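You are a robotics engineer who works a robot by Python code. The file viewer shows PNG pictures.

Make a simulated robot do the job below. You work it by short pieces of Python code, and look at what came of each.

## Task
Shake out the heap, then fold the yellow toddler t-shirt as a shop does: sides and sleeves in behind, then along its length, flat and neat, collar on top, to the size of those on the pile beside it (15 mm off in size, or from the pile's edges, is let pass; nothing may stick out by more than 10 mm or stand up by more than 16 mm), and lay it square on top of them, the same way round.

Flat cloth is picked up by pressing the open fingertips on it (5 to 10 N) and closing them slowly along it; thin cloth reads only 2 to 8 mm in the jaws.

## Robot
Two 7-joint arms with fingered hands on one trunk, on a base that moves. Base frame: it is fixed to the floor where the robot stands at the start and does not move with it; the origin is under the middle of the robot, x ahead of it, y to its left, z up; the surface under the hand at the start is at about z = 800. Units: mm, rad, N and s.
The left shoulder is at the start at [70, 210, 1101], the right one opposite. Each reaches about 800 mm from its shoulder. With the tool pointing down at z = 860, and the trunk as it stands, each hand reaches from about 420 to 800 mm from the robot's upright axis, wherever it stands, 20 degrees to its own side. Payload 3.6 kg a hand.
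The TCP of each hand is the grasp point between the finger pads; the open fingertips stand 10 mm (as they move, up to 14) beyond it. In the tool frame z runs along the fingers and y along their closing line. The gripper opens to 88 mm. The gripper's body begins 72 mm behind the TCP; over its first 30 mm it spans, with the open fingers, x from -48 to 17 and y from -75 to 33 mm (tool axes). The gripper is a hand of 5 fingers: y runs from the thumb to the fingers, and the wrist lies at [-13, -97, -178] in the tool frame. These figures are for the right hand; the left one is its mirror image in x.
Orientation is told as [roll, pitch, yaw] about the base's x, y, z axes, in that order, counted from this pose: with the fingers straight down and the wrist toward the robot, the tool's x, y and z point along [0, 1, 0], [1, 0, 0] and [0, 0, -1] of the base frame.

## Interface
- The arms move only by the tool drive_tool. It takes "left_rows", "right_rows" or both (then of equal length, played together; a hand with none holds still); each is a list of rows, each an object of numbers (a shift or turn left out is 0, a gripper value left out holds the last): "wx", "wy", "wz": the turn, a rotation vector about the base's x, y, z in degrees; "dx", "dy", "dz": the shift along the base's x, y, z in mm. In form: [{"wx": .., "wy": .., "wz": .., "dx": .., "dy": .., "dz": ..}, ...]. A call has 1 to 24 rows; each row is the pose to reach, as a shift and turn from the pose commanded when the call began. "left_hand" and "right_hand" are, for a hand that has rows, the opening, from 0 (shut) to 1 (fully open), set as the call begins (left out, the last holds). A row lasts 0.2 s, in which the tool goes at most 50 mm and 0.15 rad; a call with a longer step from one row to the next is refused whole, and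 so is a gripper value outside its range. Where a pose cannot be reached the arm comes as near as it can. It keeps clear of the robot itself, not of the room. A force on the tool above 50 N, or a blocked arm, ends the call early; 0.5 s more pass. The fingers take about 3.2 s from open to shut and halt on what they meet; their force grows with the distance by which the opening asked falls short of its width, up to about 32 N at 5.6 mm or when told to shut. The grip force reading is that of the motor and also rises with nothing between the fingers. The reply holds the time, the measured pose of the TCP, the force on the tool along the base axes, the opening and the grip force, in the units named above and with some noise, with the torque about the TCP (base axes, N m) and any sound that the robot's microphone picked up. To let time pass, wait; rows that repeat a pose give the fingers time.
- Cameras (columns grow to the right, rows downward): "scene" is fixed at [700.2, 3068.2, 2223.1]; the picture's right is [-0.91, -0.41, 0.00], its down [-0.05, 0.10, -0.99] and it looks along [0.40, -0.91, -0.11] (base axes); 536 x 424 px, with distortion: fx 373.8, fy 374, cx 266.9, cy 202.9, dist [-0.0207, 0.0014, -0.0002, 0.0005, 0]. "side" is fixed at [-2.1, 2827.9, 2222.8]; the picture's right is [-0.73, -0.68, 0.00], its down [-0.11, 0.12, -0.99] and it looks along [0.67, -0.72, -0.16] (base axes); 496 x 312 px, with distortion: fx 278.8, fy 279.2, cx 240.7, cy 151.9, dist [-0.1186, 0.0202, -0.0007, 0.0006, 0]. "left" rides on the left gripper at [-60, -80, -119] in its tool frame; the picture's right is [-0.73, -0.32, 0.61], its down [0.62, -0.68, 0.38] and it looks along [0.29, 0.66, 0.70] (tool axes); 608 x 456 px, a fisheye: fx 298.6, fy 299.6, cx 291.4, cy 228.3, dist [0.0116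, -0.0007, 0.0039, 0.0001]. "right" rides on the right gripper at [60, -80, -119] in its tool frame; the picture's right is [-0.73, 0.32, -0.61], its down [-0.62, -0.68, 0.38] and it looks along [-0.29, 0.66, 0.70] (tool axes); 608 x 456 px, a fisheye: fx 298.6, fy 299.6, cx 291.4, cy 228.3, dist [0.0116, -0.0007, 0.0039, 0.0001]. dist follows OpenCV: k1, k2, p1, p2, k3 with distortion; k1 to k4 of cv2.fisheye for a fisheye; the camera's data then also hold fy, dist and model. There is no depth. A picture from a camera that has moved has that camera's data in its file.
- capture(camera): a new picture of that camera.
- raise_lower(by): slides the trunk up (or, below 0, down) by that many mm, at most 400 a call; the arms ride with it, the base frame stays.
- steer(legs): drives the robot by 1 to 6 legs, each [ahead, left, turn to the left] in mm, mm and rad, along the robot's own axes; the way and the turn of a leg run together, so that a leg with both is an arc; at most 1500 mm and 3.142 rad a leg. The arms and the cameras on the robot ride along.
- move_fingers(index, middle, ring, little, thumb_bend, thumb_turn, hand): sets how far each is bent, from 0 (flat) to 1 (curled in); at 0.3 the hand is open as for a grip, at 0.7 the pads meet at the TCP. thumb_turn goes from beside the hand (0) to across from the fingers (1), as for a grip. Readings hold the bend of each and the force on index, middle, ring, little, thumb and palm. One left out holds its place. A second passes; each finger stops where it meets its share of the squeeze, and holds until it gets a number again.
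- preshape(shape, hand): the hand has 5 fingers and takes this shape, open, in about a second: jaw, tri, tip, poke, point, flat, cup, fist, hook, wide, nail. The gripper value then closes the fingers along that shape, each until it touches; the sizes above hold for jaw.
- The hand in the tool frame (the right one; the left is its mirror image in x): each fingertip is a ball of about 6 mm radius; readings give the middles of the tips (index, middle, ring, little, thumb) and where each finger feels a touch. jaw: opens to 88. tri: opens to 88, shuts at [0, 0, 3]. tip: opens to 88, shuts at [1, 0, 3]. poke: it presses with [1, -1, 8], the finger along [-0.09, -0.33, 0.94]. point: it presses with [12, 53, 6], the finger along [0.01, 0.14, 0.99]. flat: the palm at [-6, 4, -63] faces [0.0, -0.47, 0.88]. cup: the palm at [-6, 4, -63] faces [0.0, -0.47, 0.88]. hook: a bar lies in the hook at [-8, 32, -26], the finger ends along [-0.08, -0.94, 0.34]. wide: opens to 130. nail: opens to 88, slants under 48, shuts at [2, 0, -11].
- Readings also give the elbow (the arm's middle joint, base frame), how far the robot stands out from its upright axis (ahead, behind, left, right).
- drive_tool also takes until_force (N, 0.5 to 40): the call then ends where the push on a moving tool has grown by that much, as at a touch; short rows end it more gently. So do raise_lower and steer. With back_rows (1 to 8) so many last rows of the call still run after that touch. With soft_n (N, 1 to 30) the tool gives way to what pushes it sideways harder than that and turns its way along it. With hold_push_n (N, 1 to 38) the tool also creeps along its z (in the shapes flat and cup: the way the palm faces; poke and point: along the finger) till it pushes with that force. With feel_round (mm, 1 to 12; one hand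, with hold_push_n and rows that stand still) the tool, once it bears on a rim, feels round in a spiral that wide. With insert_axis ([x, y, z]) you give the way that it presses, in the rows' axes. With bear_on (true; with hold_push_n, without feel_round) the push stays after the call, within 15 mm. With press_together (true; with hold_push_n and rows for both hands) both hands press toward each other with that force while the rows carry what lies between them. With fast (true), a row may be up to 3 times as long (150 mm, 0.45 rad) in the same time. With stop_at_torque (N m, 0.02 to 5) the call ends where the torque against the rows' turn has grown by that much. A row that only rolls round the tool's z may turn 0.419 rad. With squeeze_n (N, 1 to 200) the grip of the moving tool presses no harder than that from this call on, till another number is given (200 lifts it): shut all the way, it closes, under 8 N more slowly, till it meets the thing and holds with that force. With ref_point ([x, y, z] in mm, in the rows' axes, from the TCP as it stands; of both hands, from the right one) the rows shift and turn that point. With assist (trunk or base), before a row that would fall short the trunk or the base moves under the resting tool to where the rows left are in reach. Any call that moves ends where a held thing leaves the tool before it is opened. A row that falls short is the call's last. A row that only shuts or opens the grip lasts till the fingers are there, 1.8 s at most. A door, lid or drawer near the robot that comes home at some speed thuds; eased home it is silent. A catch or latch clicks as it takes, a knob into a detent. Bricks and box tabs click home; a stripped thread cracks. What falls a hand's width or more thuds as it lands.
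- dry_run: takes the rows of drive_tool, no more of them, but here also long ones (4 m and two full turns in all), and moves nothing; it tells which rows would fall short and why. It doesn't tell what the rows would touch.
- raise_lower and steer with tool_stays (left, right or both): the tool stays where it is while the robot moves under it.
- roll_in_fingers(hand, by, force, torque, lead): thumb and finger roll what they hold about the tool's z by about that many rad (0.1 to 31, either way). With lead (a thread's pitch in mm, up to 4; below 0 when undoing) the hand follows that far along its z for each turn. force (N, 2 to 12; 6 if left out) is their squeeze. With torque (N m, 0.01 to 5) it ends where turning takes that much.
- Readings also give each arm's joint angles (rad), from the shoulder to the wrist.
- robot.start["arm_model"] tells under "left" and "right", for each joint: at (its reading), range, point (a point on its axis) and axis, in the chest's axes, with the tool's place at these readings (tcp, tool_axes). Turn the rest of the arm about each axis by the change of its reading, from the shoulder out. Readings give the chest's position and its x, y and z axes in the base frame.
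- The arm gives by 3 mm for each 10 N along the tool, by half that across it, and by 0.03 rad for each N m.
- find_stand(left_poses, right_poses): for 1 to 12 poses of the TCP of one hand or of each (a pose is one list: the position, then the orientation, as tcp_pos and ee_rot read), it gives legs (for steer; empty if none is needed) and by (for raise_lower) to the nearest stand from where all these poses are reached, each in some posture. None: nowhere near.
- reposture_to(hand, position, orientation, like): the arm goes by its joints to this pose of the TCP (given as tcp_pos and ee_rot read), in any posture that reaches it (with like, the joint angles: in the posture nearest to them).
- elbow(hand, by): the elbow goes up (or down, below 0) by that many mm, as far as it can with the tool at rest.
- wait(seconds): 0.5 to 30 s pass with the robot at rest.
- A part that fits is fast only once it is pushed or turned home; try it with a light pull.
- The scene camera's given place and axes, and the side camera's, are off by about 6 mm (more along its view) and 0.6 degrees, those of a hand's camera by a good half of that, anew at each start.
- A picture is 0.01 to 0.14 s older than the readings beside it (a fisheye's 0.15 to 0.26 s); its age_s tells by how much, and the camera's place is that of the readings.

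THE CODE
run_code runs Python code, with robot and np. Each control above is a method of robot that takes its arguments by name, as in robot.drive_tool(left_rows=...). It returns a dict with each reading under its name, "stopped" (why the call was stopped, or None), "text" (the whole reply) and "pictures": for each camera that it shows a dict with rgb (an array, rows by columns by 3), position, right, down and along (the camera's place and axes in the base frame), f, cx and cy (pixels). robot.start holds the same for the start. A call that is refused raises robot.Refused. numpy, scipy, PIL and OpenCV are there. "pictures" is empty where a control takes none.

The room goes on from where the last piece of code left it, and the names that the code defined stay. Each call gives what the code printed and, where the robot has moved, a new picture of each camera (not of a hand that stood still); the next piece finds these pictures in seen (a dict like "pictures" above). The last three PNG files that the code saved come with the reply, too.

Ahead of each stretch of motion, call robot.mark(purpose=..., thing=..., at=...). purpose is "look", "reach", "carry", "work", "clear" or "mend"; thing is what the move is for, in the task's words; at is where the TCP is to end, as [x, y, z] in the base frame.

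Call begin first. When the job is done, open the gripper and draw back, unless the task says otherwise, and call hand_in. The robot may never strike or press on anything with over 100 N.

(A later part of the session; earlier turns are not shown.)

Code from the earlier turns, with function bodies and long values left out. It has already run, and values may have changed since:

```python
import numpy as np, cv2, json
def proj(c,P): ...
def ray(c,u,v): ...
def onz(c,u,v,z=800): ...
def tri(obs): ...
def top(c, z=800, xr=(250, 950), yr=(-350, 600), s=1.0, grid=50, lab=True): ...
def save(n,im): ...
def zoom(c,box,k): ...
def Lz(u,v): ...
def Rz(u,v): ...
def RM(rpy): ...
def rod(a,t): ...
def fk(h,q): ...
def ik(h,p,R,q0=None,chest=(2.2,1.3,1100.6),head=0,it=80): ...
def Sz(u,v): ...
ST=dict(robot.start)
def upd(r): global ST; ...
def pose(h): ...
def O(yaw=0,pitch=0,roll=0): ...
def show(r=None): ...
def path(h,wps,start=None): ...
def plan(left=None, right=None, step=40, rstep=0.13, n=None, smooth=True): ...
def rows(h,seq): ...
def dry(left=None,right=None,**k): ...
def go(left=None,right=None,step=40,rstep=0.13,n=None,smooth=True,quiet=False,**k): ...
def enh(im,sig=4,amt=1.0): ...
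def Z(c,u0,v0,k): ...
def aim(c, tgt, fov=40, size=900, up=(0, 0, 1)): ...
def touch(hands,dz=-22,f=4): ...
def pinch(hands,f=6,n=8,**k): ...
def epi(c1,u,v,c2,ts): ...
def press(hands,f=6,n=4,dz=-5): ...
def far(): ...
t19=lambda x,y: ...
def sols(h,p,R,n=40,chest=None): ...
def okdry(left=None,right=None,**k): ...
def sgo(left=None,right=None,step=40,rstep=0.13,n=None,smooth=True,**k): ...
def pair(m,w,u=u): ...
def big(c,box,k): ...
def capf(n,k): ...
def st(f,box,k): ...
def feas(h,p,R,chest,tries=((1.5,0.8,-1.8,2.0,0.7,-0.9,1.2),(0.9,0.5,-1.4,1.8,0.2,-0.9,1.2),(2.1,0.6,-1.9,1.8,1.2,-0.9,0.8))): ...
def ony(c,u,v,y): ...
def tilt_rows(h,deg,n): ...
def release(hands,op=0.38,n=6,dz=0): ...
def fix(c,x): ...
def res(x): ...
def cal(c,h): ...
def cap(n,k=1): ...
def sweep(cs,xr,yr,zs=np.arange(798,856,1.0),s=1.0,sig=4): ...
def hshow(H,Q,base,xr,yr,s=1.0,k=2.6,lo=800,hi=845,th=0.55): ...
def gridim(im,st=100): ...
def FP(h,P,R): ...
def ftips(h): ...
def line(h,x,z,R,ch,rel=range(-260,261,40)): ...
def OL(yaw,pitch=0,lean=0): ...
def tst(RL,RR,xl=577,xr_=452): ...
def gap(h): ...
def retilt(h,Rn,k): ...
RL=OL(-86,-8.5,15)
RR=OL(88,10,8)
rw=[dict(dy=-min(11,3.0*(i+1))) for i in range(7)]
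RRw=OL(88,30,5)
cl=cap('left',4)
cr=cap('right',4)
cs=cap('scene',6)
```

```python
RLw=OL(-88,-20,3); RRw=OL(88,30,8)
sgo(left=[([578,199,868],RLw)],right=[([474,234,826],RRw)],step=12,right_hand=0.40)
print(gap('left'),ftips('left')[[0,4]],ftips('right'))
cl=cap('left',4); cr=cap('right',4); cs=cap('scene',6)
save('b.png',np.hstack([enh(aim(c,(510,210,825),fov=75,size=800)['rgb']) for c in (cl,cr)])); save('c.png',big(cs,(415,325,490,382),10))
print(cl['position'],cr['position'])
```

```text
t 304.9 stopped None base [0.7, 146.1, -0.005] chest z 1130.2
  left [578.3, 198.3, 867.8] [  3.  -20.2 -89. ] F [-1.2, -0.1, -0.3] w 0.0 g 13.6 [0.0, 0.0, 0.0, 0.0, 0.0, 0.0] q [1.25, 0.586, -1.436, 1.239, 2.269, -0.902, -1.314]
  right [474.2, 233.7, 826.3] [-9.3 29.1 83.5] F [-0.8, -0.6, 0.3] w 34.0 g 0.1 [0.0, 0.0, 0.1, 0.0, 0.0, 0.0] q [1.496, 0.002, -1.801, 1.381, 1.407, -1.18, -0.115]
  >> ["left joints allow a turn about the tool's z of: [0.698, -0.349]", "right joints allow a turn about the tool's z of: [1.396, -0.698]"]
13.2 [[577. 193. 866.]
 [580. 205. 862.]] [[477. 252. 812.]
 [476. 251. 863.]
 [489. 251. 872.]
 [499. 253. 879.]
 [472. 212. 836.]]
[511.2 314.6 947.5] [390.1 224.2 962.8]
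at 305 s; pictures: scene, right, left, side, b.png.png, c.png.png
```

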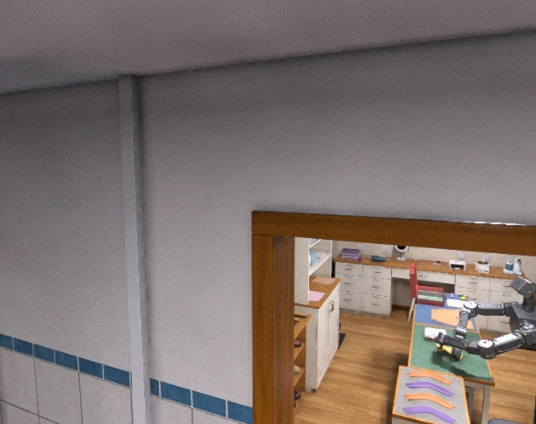

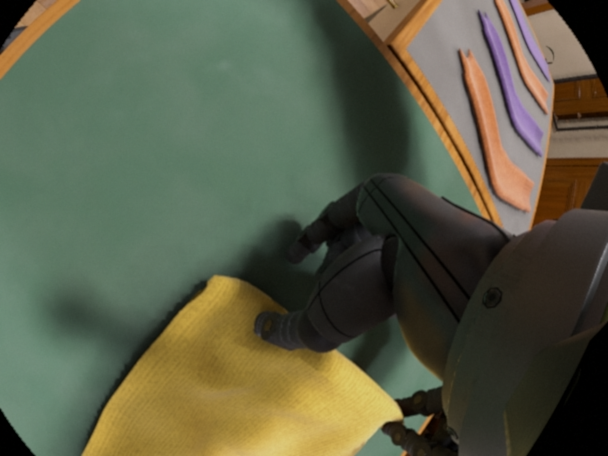

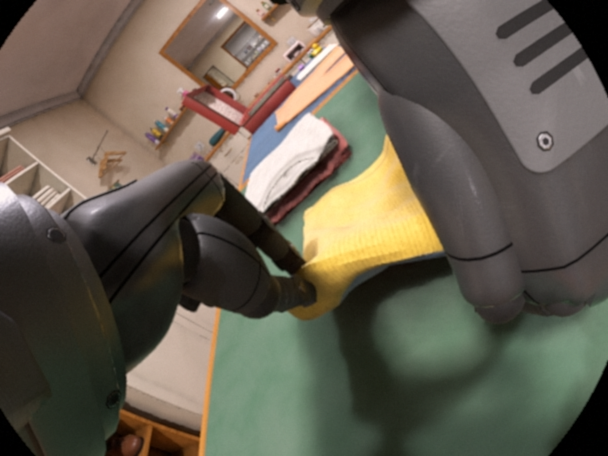

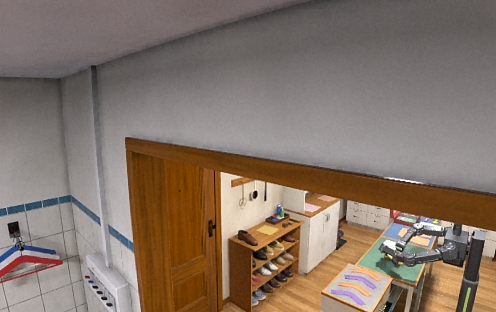

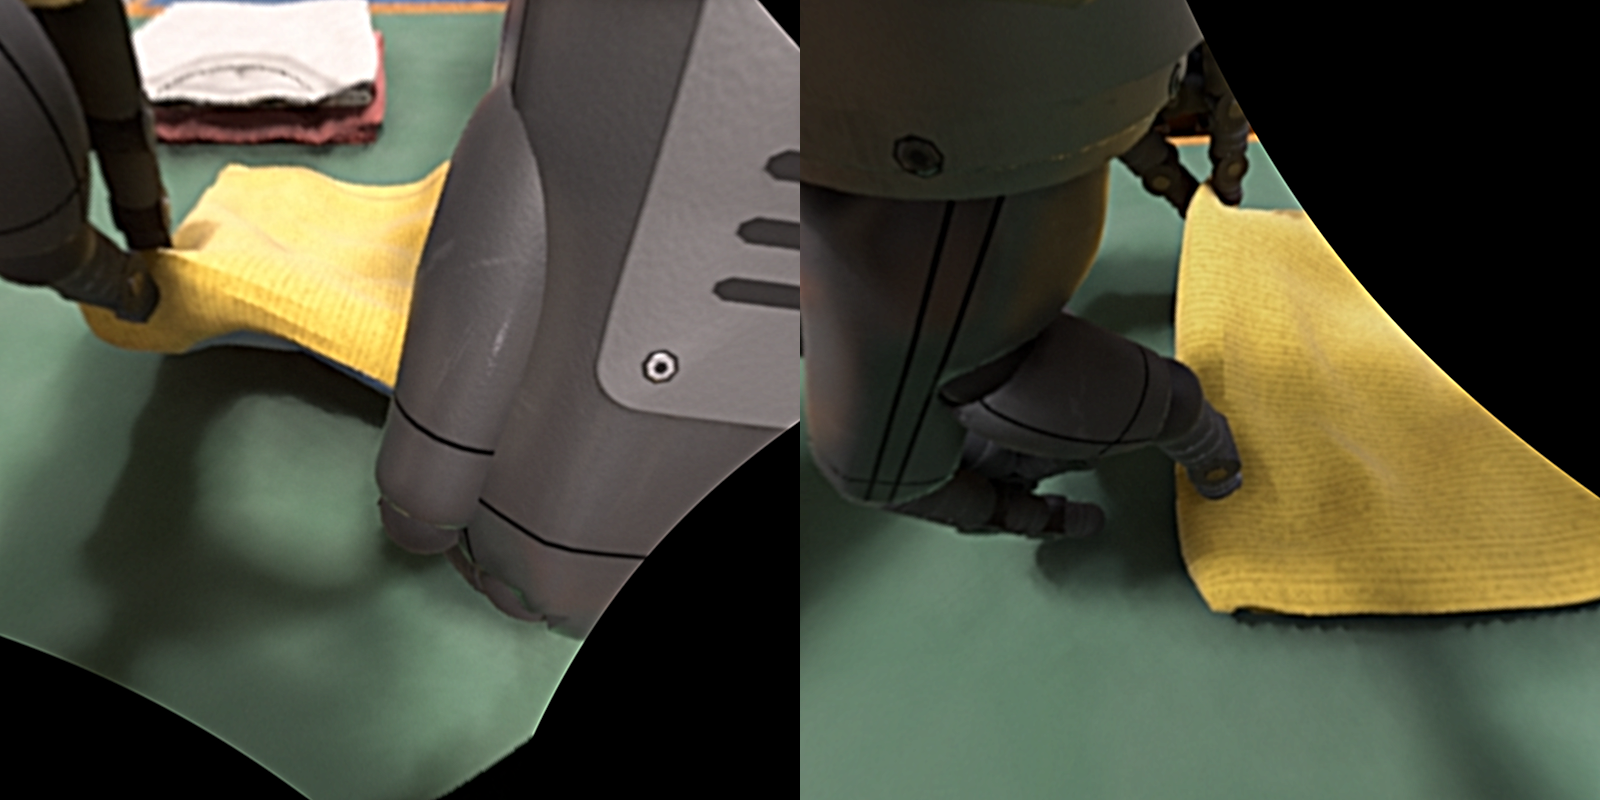

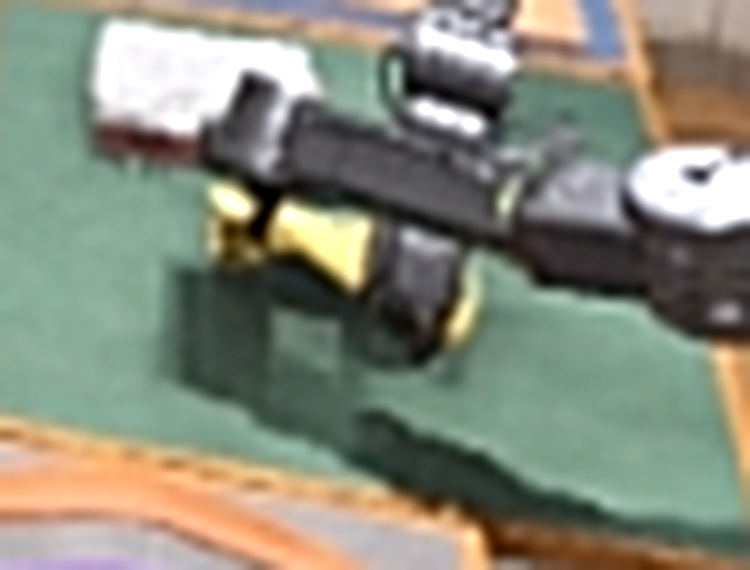

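```python
va=aim(cl,(510,210,825),fov=75,size=800); vb=aim(cr,(510,210,825),fov=75,size=800)
def ony(c,u,v,y):
    d=np.array(ray(c,u,v)); d=d[-1] if d.ndim>1 else d
    return c['position']+d*(y-c['position'][1])/d[1]
for u,v in [(385,392),(345,368),(300,346),(240,344),(180,352),(110,345)]:
    print((u,v),ony(va,u,v,214).round(0),ony(va,u,v,220).round(0))
for (u,v),z in [((412,608),808),((383,565),813),((376,500),820),((376,340),835),((384,230),850)]:
    print((u,v),np.round(onz(vb,u,v,z),0))
```

```text
(385, 392) [514. 214. 833.] [514. 220. 840.]
(345, 368) [525. 214. 844.] [524. 220. 850.]
(300, 346) [536. 214. 852.] [535. 220. 858.]
(240, 344) [552. 214. 853.] [550. 220. 859.]
(180, 352) [569. 214. 850.] [565. 220. 856.]
(110, 345) [586. 214. 853.] [582. 220. 859.]
(412, 608) [444. 214. 808.]
(383, 565) [456. 222. 813.]
(376, 500) [474. 222. 820.]
(376, 340) [531. 216. 835.]
(384, 230) [579. 208. 850.]
at 305 s; pictures: none, as the robot has not moved
```

```python
def TIP(h,k,P,R,t=None):
    t=np.array(ST[h+'_fingertips'][k]) if t is None else np.array(t,float)
    return (np.array(P,float)-R@t,R)
RRw=OL(88,31,8); ti=[0,27,2.5]
robot.mark(purpose='reach',thing='fold end of the yellow t-shirt',at=[478,180,865])
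sgo(right=[TIP('right',0,[497,246,811],RRw,ti)],n=3,right_hand=0.47,quiet=True)
print(ST['right_fingertips'][0],ftips('right')[[0,4]])
sgo(right=[TIP('right',0,[497,200,810.5],RRw)],step=9)
print(ftips('right')[[0,4]])
cl=cap('left',3); cr=cap('right',3)
save('b.png',np.hstack([enh(aim(c,(510,205,825),fov=75,size=800)['rgb']) for c in (cl,cr)]))
```

```text
[-0.5, 25.6, 2.6] [[498. 245. 811.]
 [491. 201. 838.]]
t 307.6 stopped None base [0.7, 146.1, -0.005] chest z 1130.4
  left [578.4, 198.0, 867.8] [  3.  -20.1 -89. ] F [-0.9, -0.1, -0.7] w 0.0 g 14.1 [0.1, 0.1, 0.0, 0.1, 0.0, 0.0] q [1.267, 0.588, -1.466, 1.239, 2.295, -0.89, -1.326]
  right [493.2, 179.2, 825.6] [-9.3 30.4 83. ] F [-0.2, -0.6, 0.3] w 40.0 g 0.1 [0.1, 0.0, 0.0, 0.0, 0.0, 0.0] q [1.517, 0.136, -1.824, 1.449, 1.421, -1.169, -0.178]
  >> ["right joints allow a turn about the tool's z of: [1.571, -0.873]"]
[[497. 200. 810.]
 [490. 155. 838.]]
at 308 s; pictures: scene, right, side, b.png.png
```

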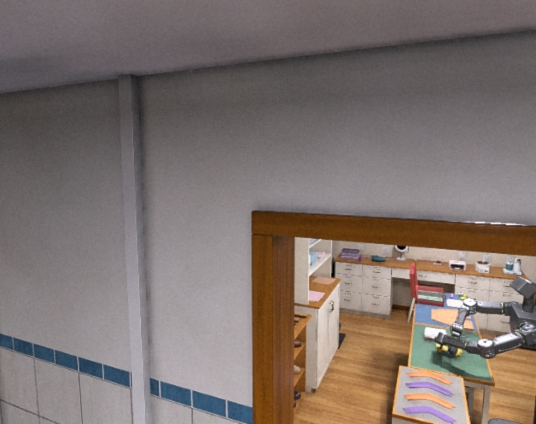

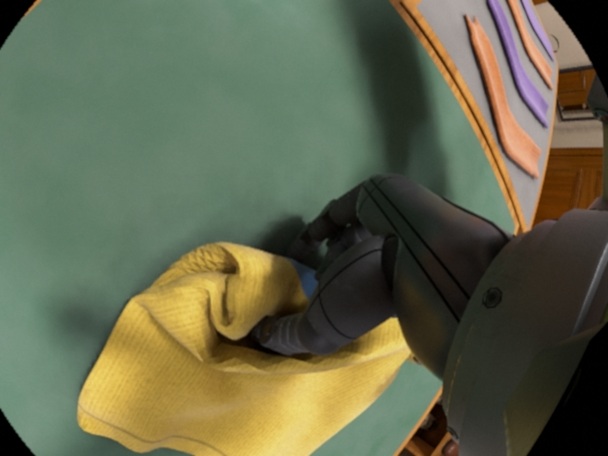

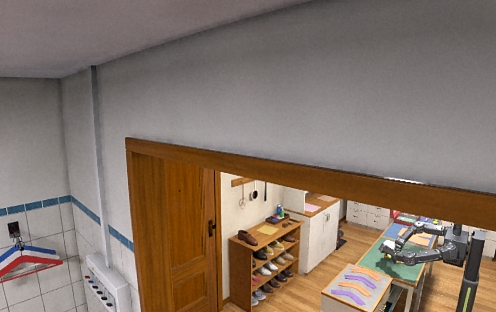

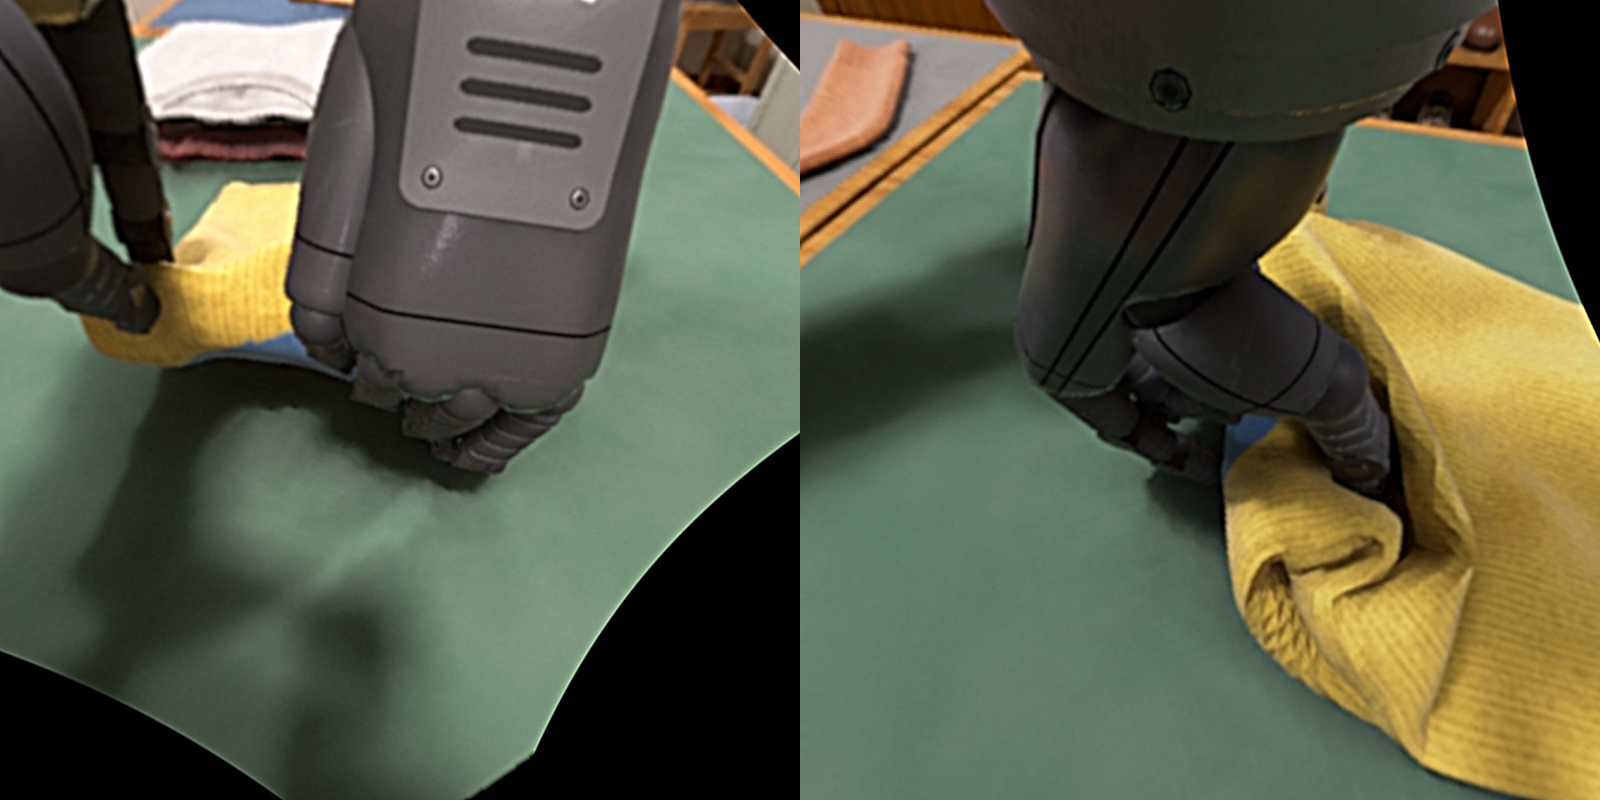

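```python
robot.mark(purpose='mend',thing='fold end of the yellow t-shirt',at=[488,230,826])
sgo(right=[TIP('right',0,[492,252,811],RRw)],step=9)
print(ftips('right')[[0,4]],gap('left'))
cl=cap('left',3); cr=cap('right',3); cs=cap('scene',6)
save('b.png',np.hstack([enh(aim(c,(500,195,825),fov=80,size=800)['rgb']) for c in (cl,cr)])); save('c.png',big(cs,(415,325,490,382),10))
```

```text
t 309.4 stopped None base [0.7, 146.1, -0.005] chest z 1130.4
  left [578.5, 198.4, 867.8] [  3.  -20.1 -89. ] F [-0.5, 0.0, -0.7] w 0.0 g 13.8 [0.1, 0.0, 0.1, 0.0, 0.1, 0.0] q [1.267, 0.588, -1.466, 1.239, 2.295, -0.89, -1.326]
  right [488.1, 231.7, 826.6] [-9.1 30.6 83.6] F [-0.5, -1.2, -0.6] w 41.0 g 0.1 [0.0, 0.0, 0.0, 0.1, 0.0, 0.0] q [1.491, -0.024, -1.796, 1.297, 1.431, -1.203, -0.182]
  >> ["right joints allow a turn about the tool's z of: [1.396, -0.524]"]
[[491. 252. 811.]
 [486. 208. 838.]] 13.2
at 309 s; pictures: scene, right, side, b.png.png, c.png.png
```

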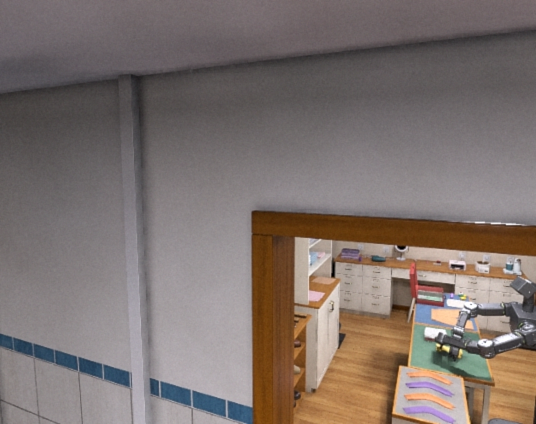

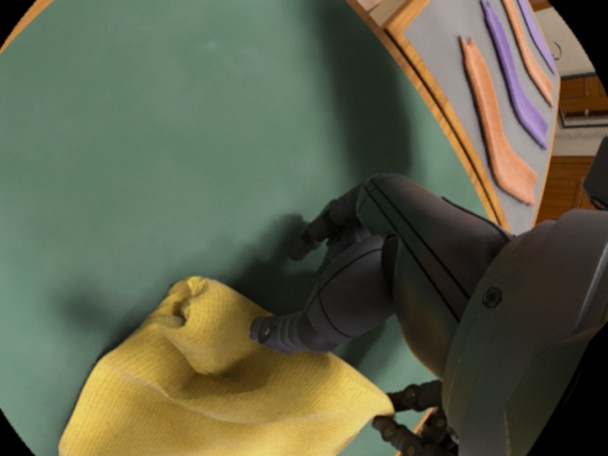

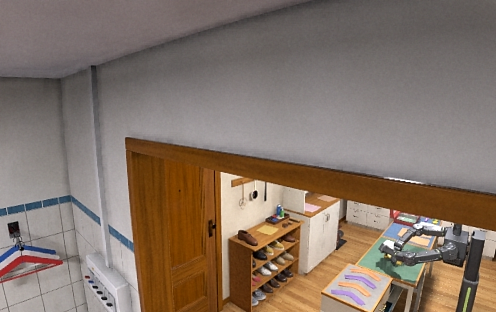

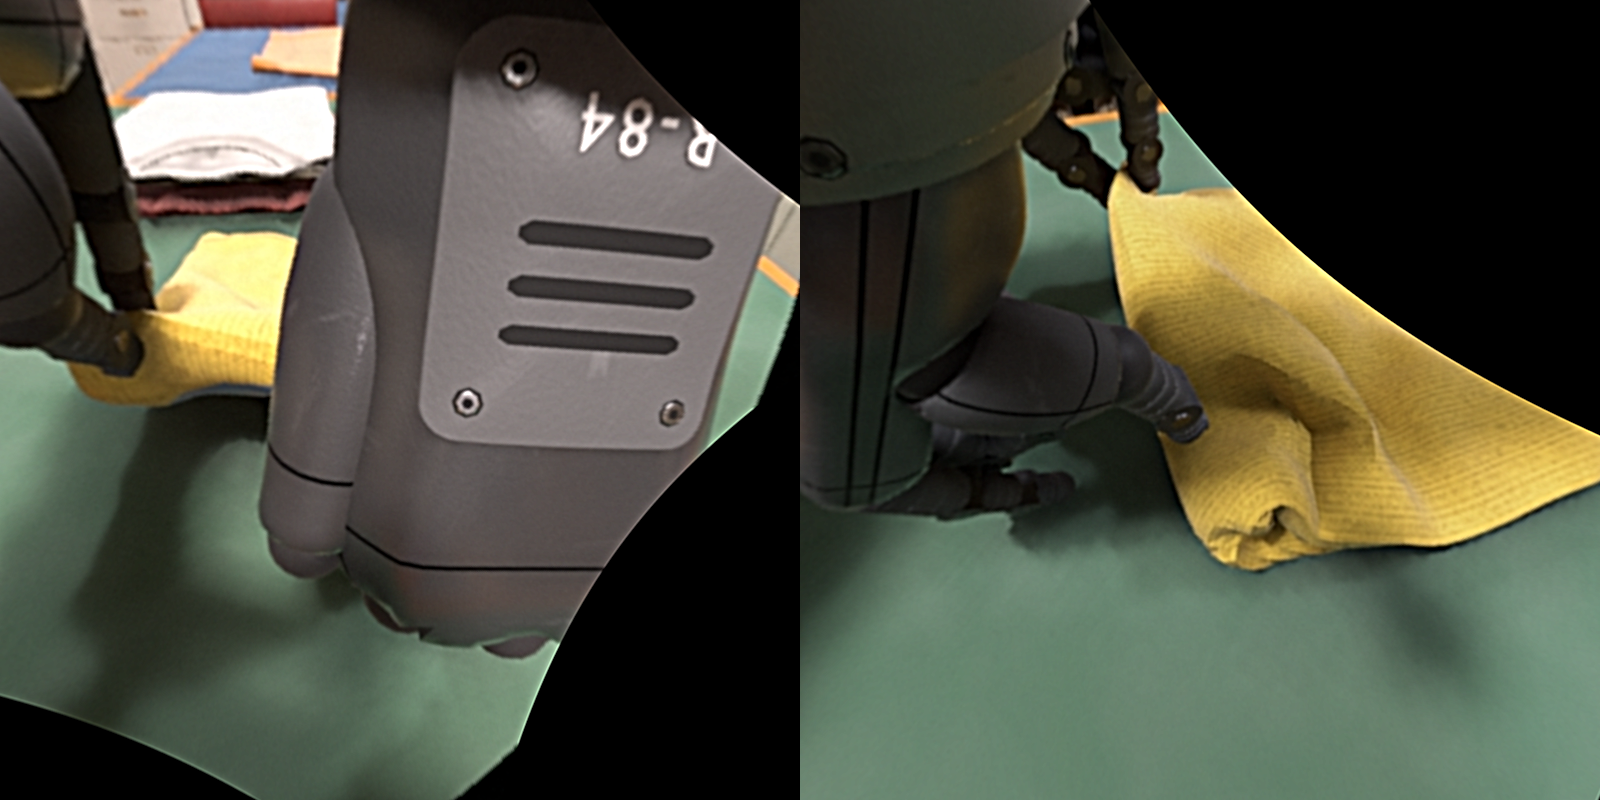

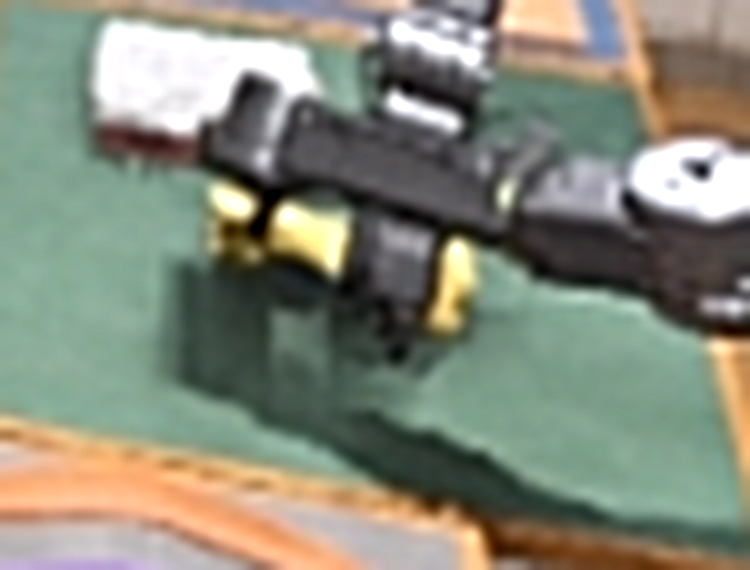

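```python
robot.mark(purpose='mend',thing='fold end of the yellow t-shirt',at=[455,215,862])
RL=OL(-87,-12,8); RR=OL(88,8,6)
sgo(right=[([478,246,838],OL(88,24,8)),([456,236,868],OL(88,14,6))],step=14,right_hand=0.34,quiet=True)
c1l=cap('left',4); c1r=cap('right',4)
sgo(left=[([579,208,832],RL)],right=[([452,212,870],RR)],step=12)
print(gap('left'))
cl=cap('left',4); cr=cap('right',4); cs=cap('scene',6)
xr=(400,640);yr=(0,260)
save('a.png',np.hstack([top(cl,z=815,xr=xr,yr=yr,s=2.6,grid=25),top(cr,z=815,xr=xr,yr=yr,s=2.6,grid=25)]))
save('b.png',np.hstack([enh(aim(c,(490,190,820),fov=80,size=800)['rgb']) for c in (cl,cr)])); save('c.png',big(cs,(415,325,490,382),10))
```

```text
t 312.8 stopped None base [0.7, 146.1, -0.005] chest z 1130.8
  left [578.5, 207.7, 831.8] [  8.3 -11.9 -88.9] F [-0.2, 0.2, 0.2] w 0.0 g 13.6 [0.0, 0.1, 0.1, 0.0, 0.0, 0.1] q [1.279, 0.602, -1.56, 1.309, 2.122, -0.768, -1.251]
  right [451.8, 211.3, 869.5] [-6.4  7.7 87.4] F [-0.4, -0.4, -0.5] w 29.5 g 0.0 [0.0, 0.1, 0.1, 0.0, 0.1, 0.1] q [1.47, 0.349, -1.672, 1.758, 1.403, -0.935, -0.133]
  >> ["left joints allow a turn about the tool's z of: [0.873, -0.349]", "right joints allow a turn about the tool's z of: [2.094, -1.396]"]
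12.4
at 313 s; pictures: scene, right, left, side, a.png.png, b.png.png, c.png.png
```

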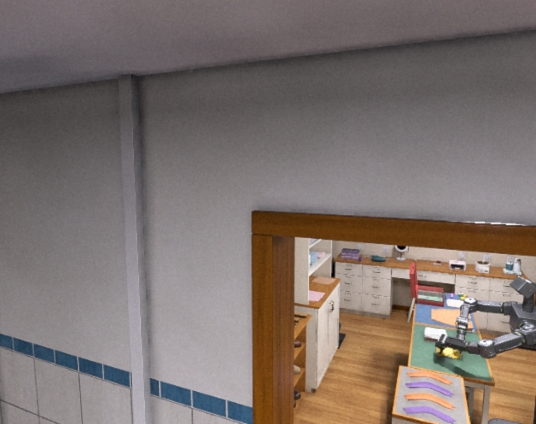

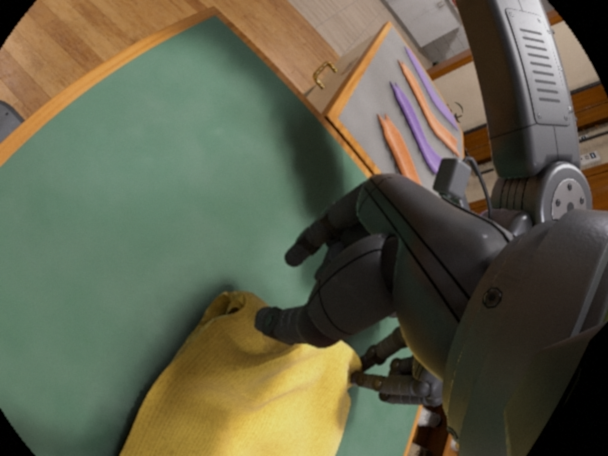

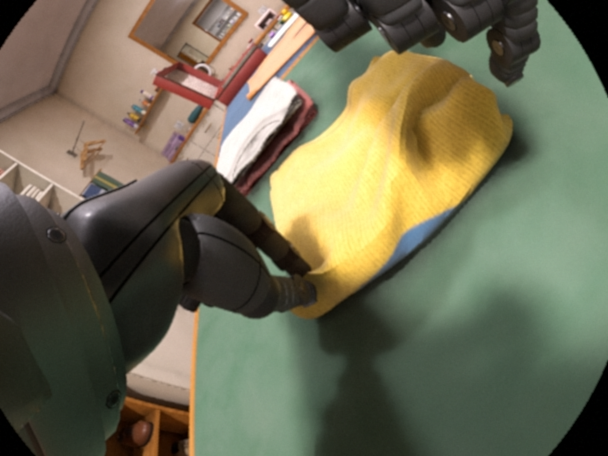

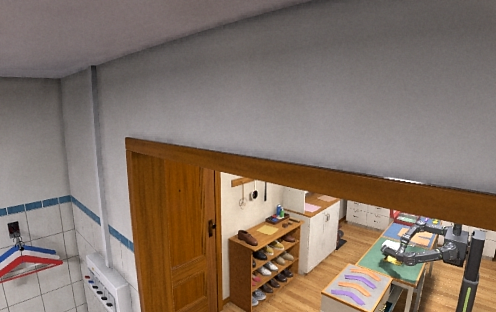

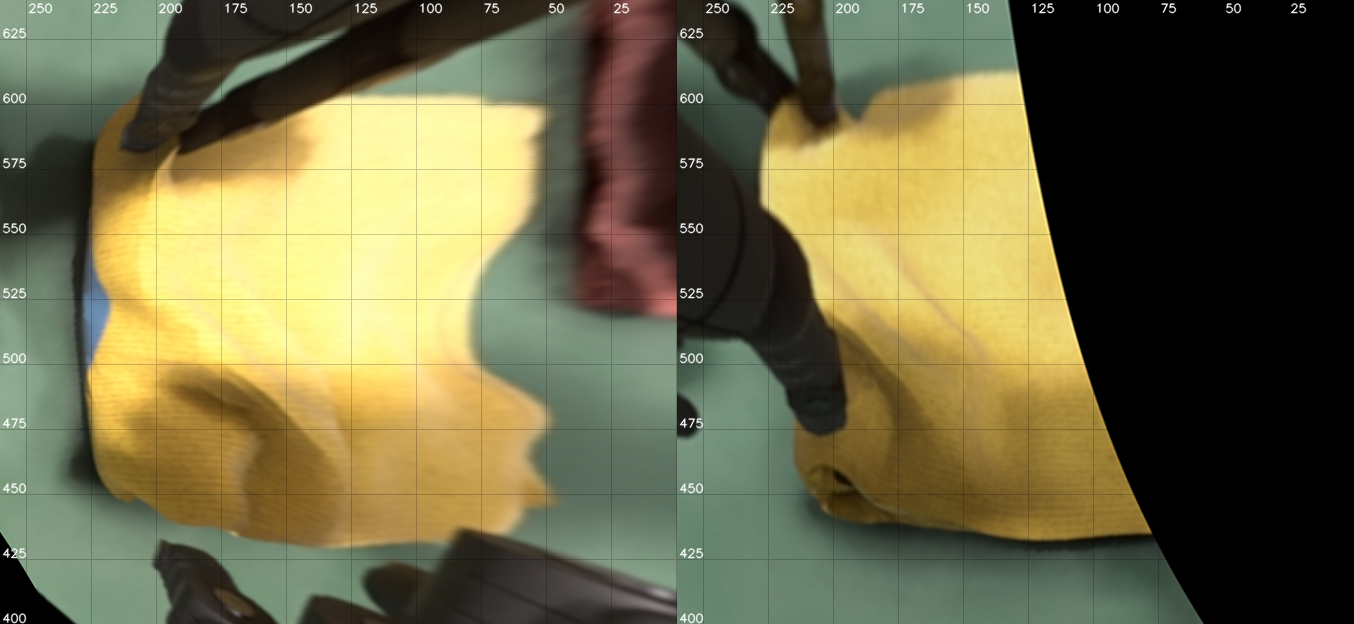

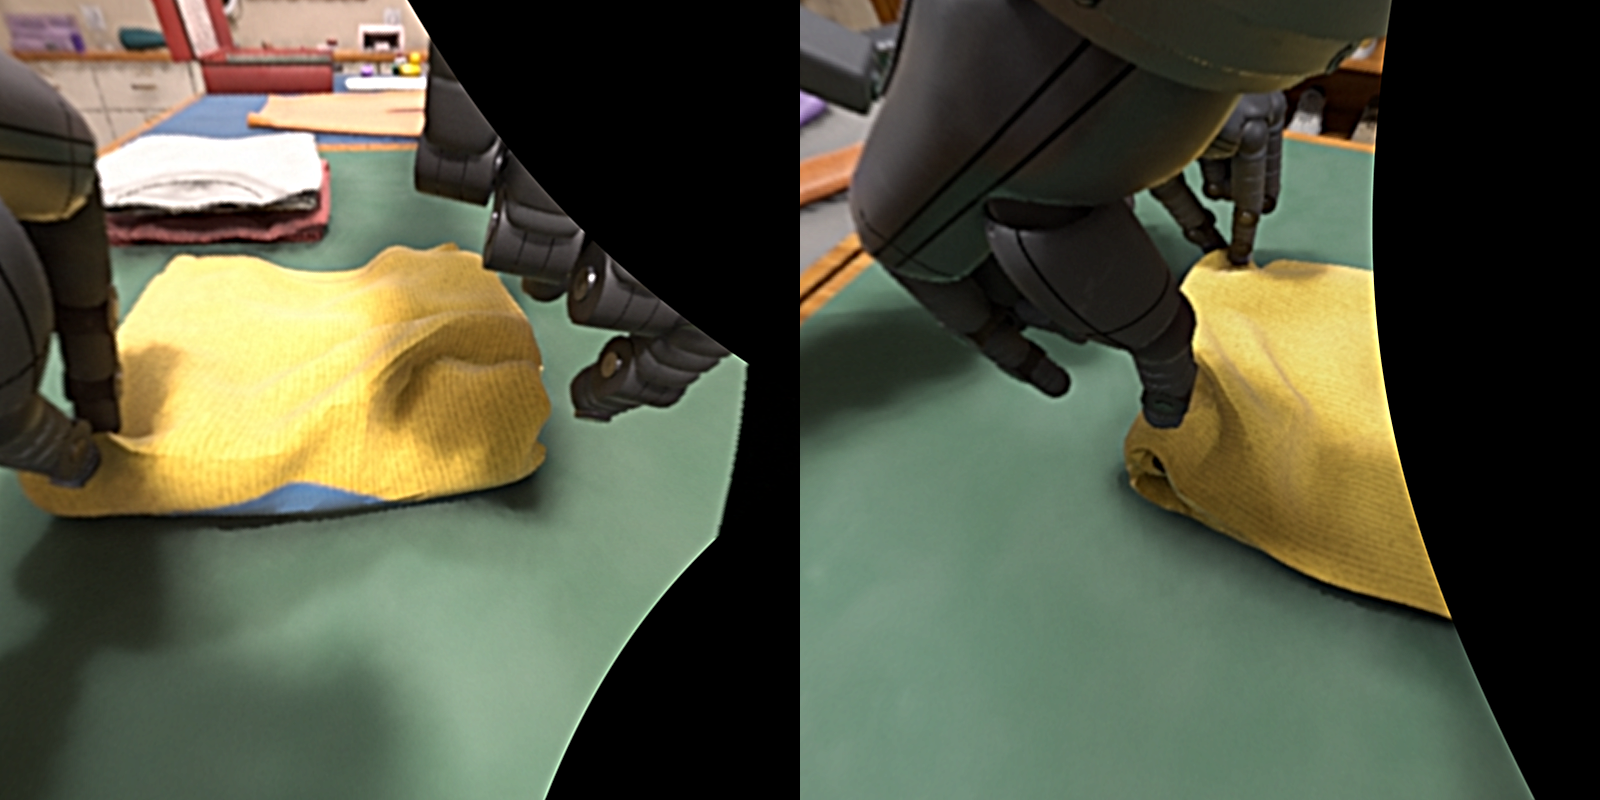

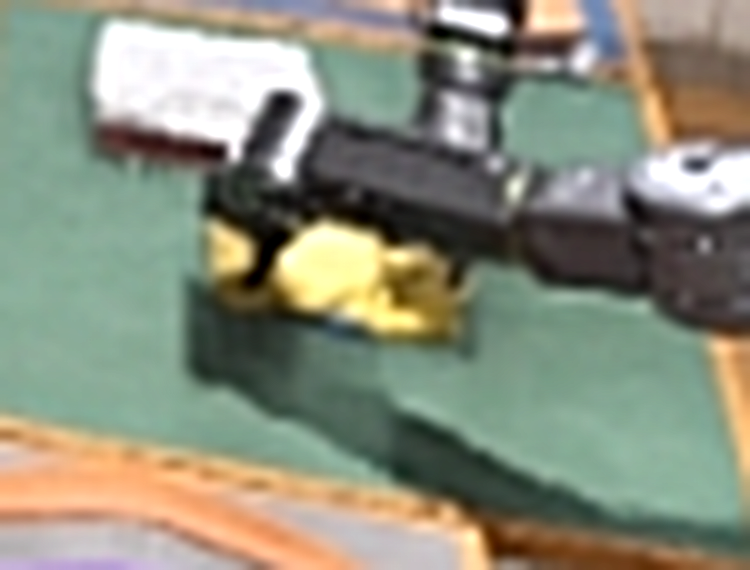

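```python
cl=cap('left',10)
save('a.png',np.vstack([enh(aim(cl,(520,50,812),fov=45,size=1200)['rgb'][400:800]),enh(aim(c1l,(520,50,812),fov=45,size=1200)['rgb'][400:800])]))
print(cl['position'],c1l['position'])
print(robot.start['arm_model']['right'])
```

```text
[501.1 309.6 920.9] [511.2 314.3 947.6]
{'at': [2.11464, 0.50161, -1.92876, 1.83713, 1.3638, -1.2034, 1.39138], 'range': [[-1.15192, 2.96706], [-0.40143, 2.56563], [-2.56563, 2.56563], [0.03491, 2.51327], [-2.86234, 2.86234], [-1.41372, 1.41372], [-3.00197, 3.00197]], 'point': [[67.8, -143.6, 0.1], [67.8, -211.6, 0.0], [136.8, -255.8, 41.9], [314.2, -335.3, 137.6], [372.2, -256.9, 132.9], [441.4, -74.9, 96.8], [474.7, -74.7, 53.1]], 'axis': [[0.0, -1.0, -0.0011], [0.5191, 0.001, -0.8547], [0.7494, -0.4813, 0.4546], [-0.3422, 0.3062, 0.8883], [0.3496, 0.919, -0.1822], [0.7832, -0.18, 0.5951], [0.6054, 0.0027, -0.7959]], 'slides': [False, False, False, False, False, False, False], 'tcp': [539.1, -61.7, -80.5], 'tool_axes': [[-0.0004, 1.0, 0.0031], [1.0, 0.0004, 0.0045], [0.0045, 0.0031, -1.0]]}
at 313 s; pictures: a.png.png
```

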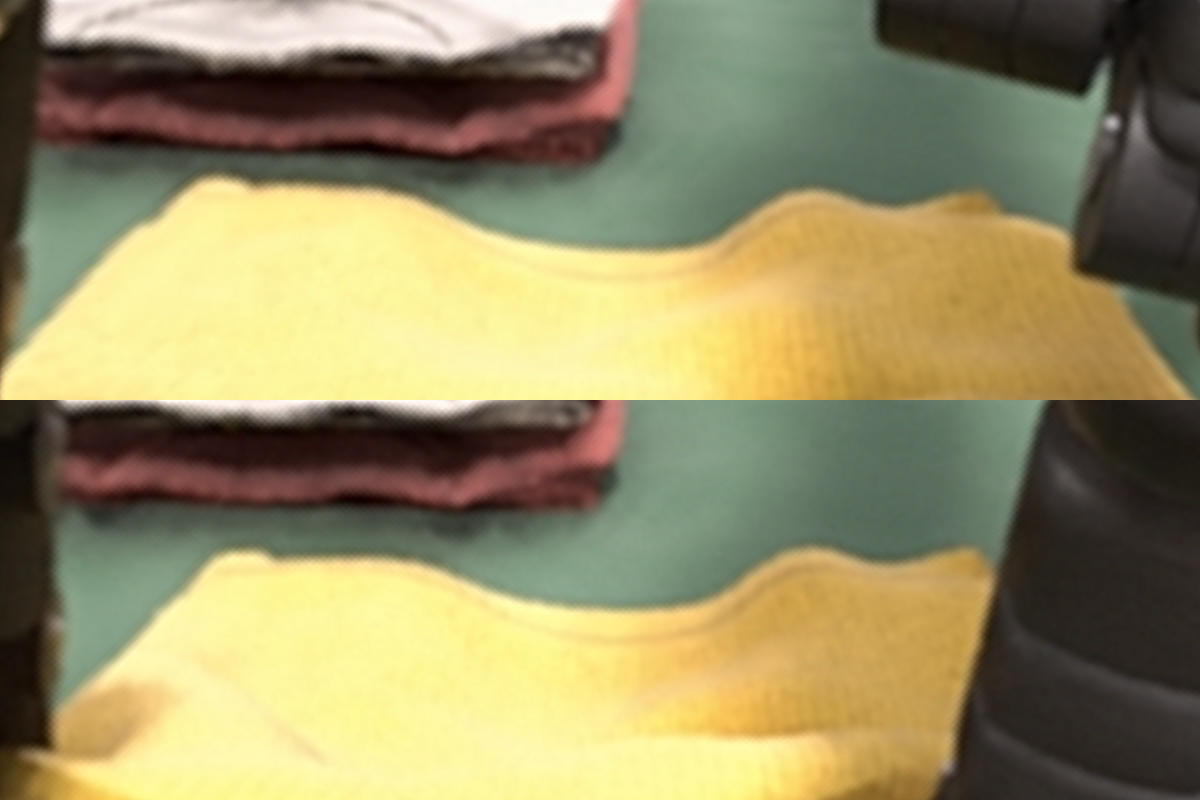

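```python
robot.mark(purpose='mend',thing='fold end of the yellow t-shirt',at=[580,207,845])
sgo(left=[([579,212,822],RL)],n=2,quiet=True)
RL=OL(-86,-7,14); RR=OL(88,8,8)
sgo(left=[([579,214,828],RL)],right=[([460,208,868],RR)],n=5,left_hand=0.5,right_hand=0.5,quiet=True)
sgo(left=[([580,210,856],RL)],right=[([462,208,860],RR)],step=14)
print(ST['left_fingertips'],ST['right_fingertips']); print(ftips('left')[[0,4]],ftips('right')[[0,4]])
cl=cap('left',4); cr=cap('right',4)
xr=(400,640);yr=(110,270)
save('a.png',np.hstack([top(c,z=812,xr=xr,yr=yr,s=3,grid=25) for c in (cl,cr)]))
save('b.png',np.hstack([enh(aim(c,(510,200,820),fov=85,size=800)['rgb']) for c in (cl,cr)]))
```

```text
t 315.9 stopped None base [0.7, 146.1, -0.005] chest z 1130.0
  left [580.0, 210.0, 856.1] [ 14.3  -7.9 -88.1] F [-0.1, -0.1, -0.2] w 43.8 g 0.0 [0.0, 0.1, 0.0, 0.1, 0.0, 0.0] q [1.393, 0.651, -1.655, 1.463, 1.967, -0.66, -1.072]
  right [462.1, 208.0, 860.0] [-8.1  7.5 86.8] F [-0.8, -0.3, -0.2] w 42.0 g 0.1 [0.0, 0.0, 0.0, 0.0, 0.0, 0.0] q [1.477, 0.353, -1.709, 1.742, 1.377, -0.892, -0.138]
  >> ["left joints allow a turn about the tool's z of: [1.396, -0.175]", "right joints allow a turn about the tool's z of: [2.094, -1.396]"]
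[[0.0, 28.4, 2.9], [7.2, -3.4, -40.3], [20.5, -5.9, -46.5], [31.5, -6.9, -52.8], [0.8, -29.1, 2.1]] [[-0.2, 28.1, 2.8], [-6.6, -2.7, -39.7], [-20.7, -6.0, -46.4], [-31.1, -6.7, -52.1], [-0.2, -28.0, 2.8]]
[[582. 182. 857.]
 [580. 239. 850.]] [[464. 235. 854.]
 [461. 180. 861.]]
at 316 s; pictures: scene, right, left, side, a.png.png, b.png.png
```

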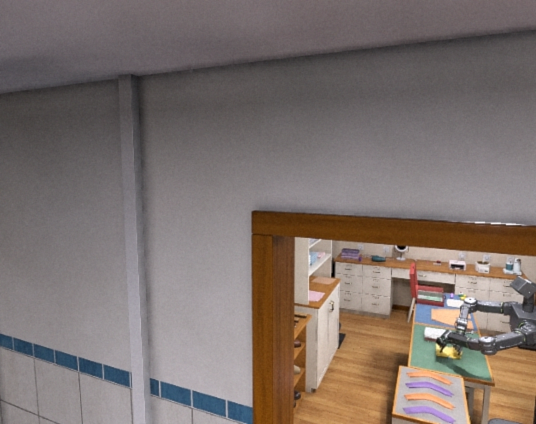

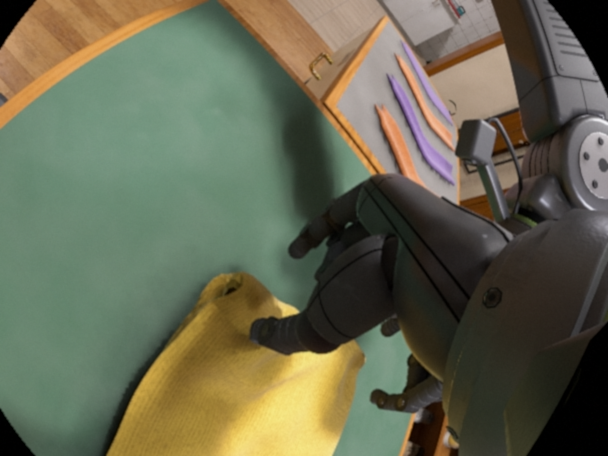

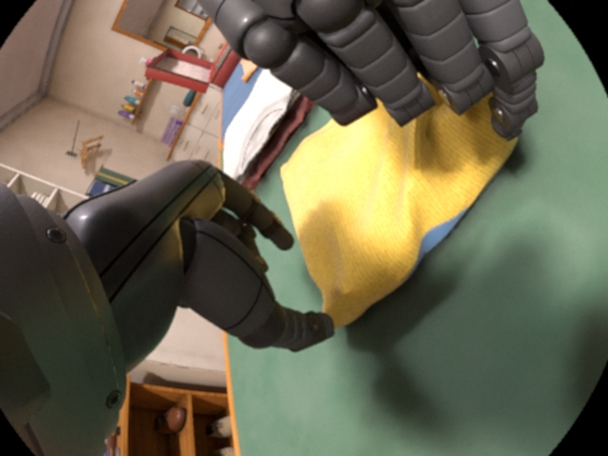

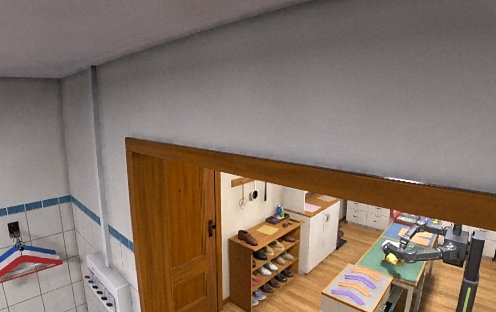

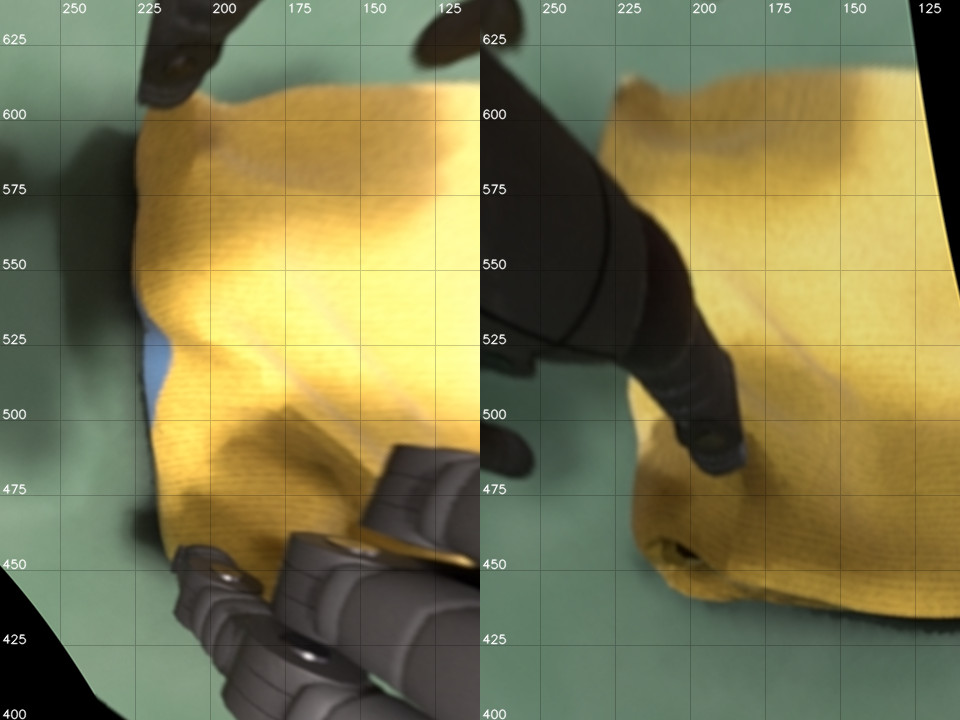

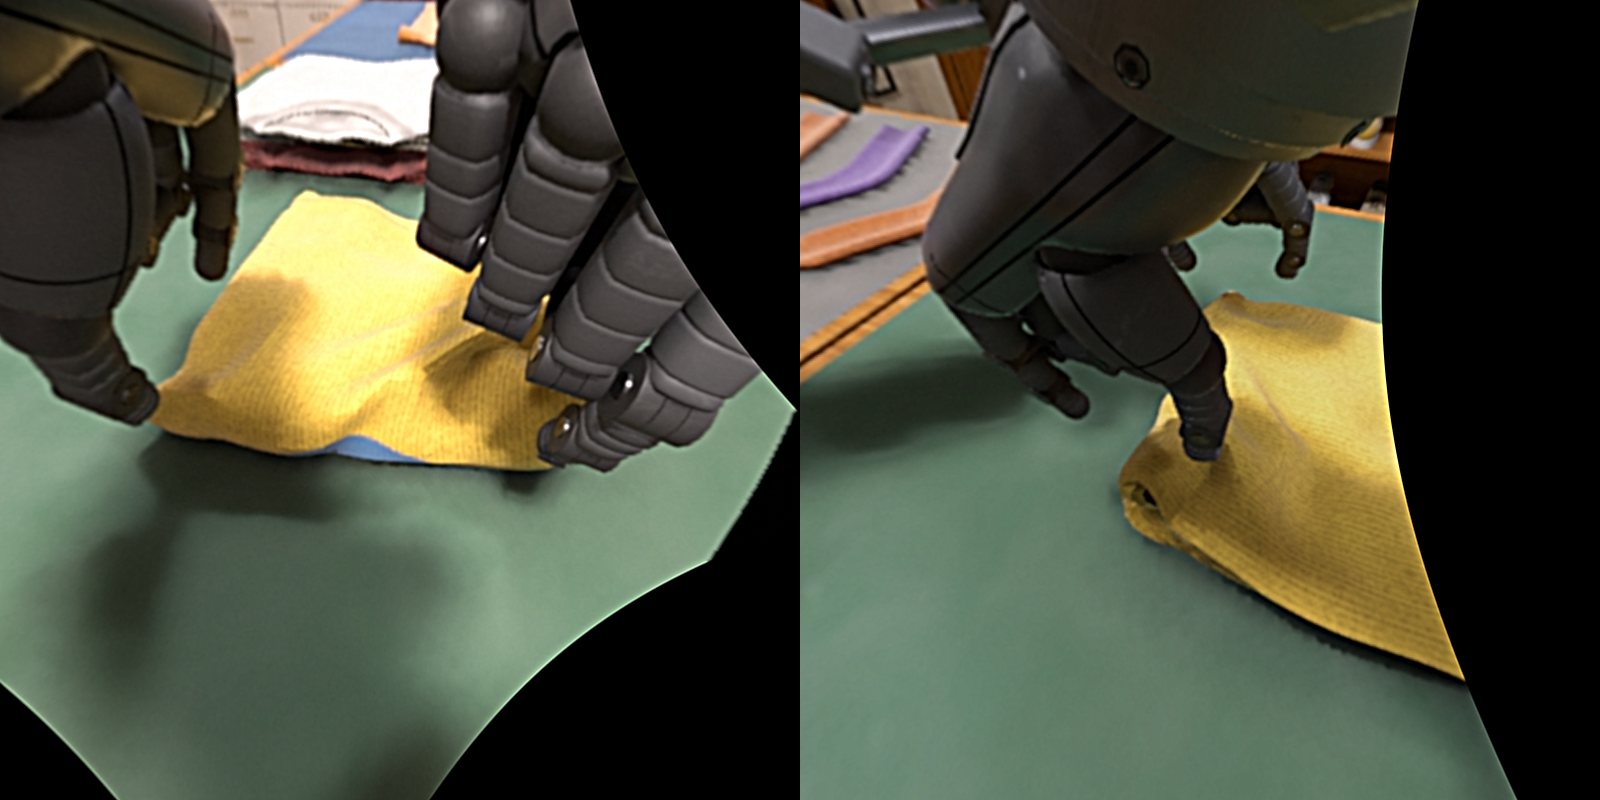

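```python
robot.mark(purpose='work',thing='fold end of the yellow t-shirt',at=[580,190,814])
sgo(left=[([578,209,820],RL)],right=[([463,202,821],RR)],step=12,quiet=True)
press(['left','right'],f=8)
print(ftips('left')[[0,4]],ftips('right')[[0,4]],ST['left_finger forces'],ST['right_finger forces'])
cl=cap('left',3); cr=cap('right',3)
save('b.png',np.hstack([enh(aim(c,(520,205,815),fov=90,size=800)['rgb']) for c in (cl,cr)]))
```

```text
t 318.8 stopped None base [0.7, 146.1, -0.005] chest z 1130.5
  left [578.3, 208.4, 813.5] [ 14.2  -7.5 -87.6] F [-3.6, 1.0, 12.4] w 44.8 g 0.1 [0.0, 0.0, 0.1, 0.1, 9.9, 0.1] q [1.316, 0.611, -1.672, 1.389, 1.974, -0.609, -1.14]
  right [462.7, 202.0, 814.7] [-8.1  7.5 86.9] F [0.1, 0.0, 7.8] w 44.5 g 0.1 [5.5, 0.0, 0.0, 0.0, 0.1, 0.0] q [1.389, 0.349, -1.747, 1.686, 1.314, -0.827, -0.175]
  >> ["left joints allow a turn about the tool's z of: [1.571, -0.175]", "right joints allow a turn about the tool's z of: [2.094, -1.396]"]
[[581. 180. 813.]
 [578. 237. 807.]] [[465. 228. 809.]
 [461. 172. 816.]] [0.0, 0.0, 0.1, 0.1, 9.9, 0.1] [5.5, 0.0, 0.0, 0.0, 0.1, 0.0]
at 319 s; pictures: scene, right, left, side, b.png.png
```

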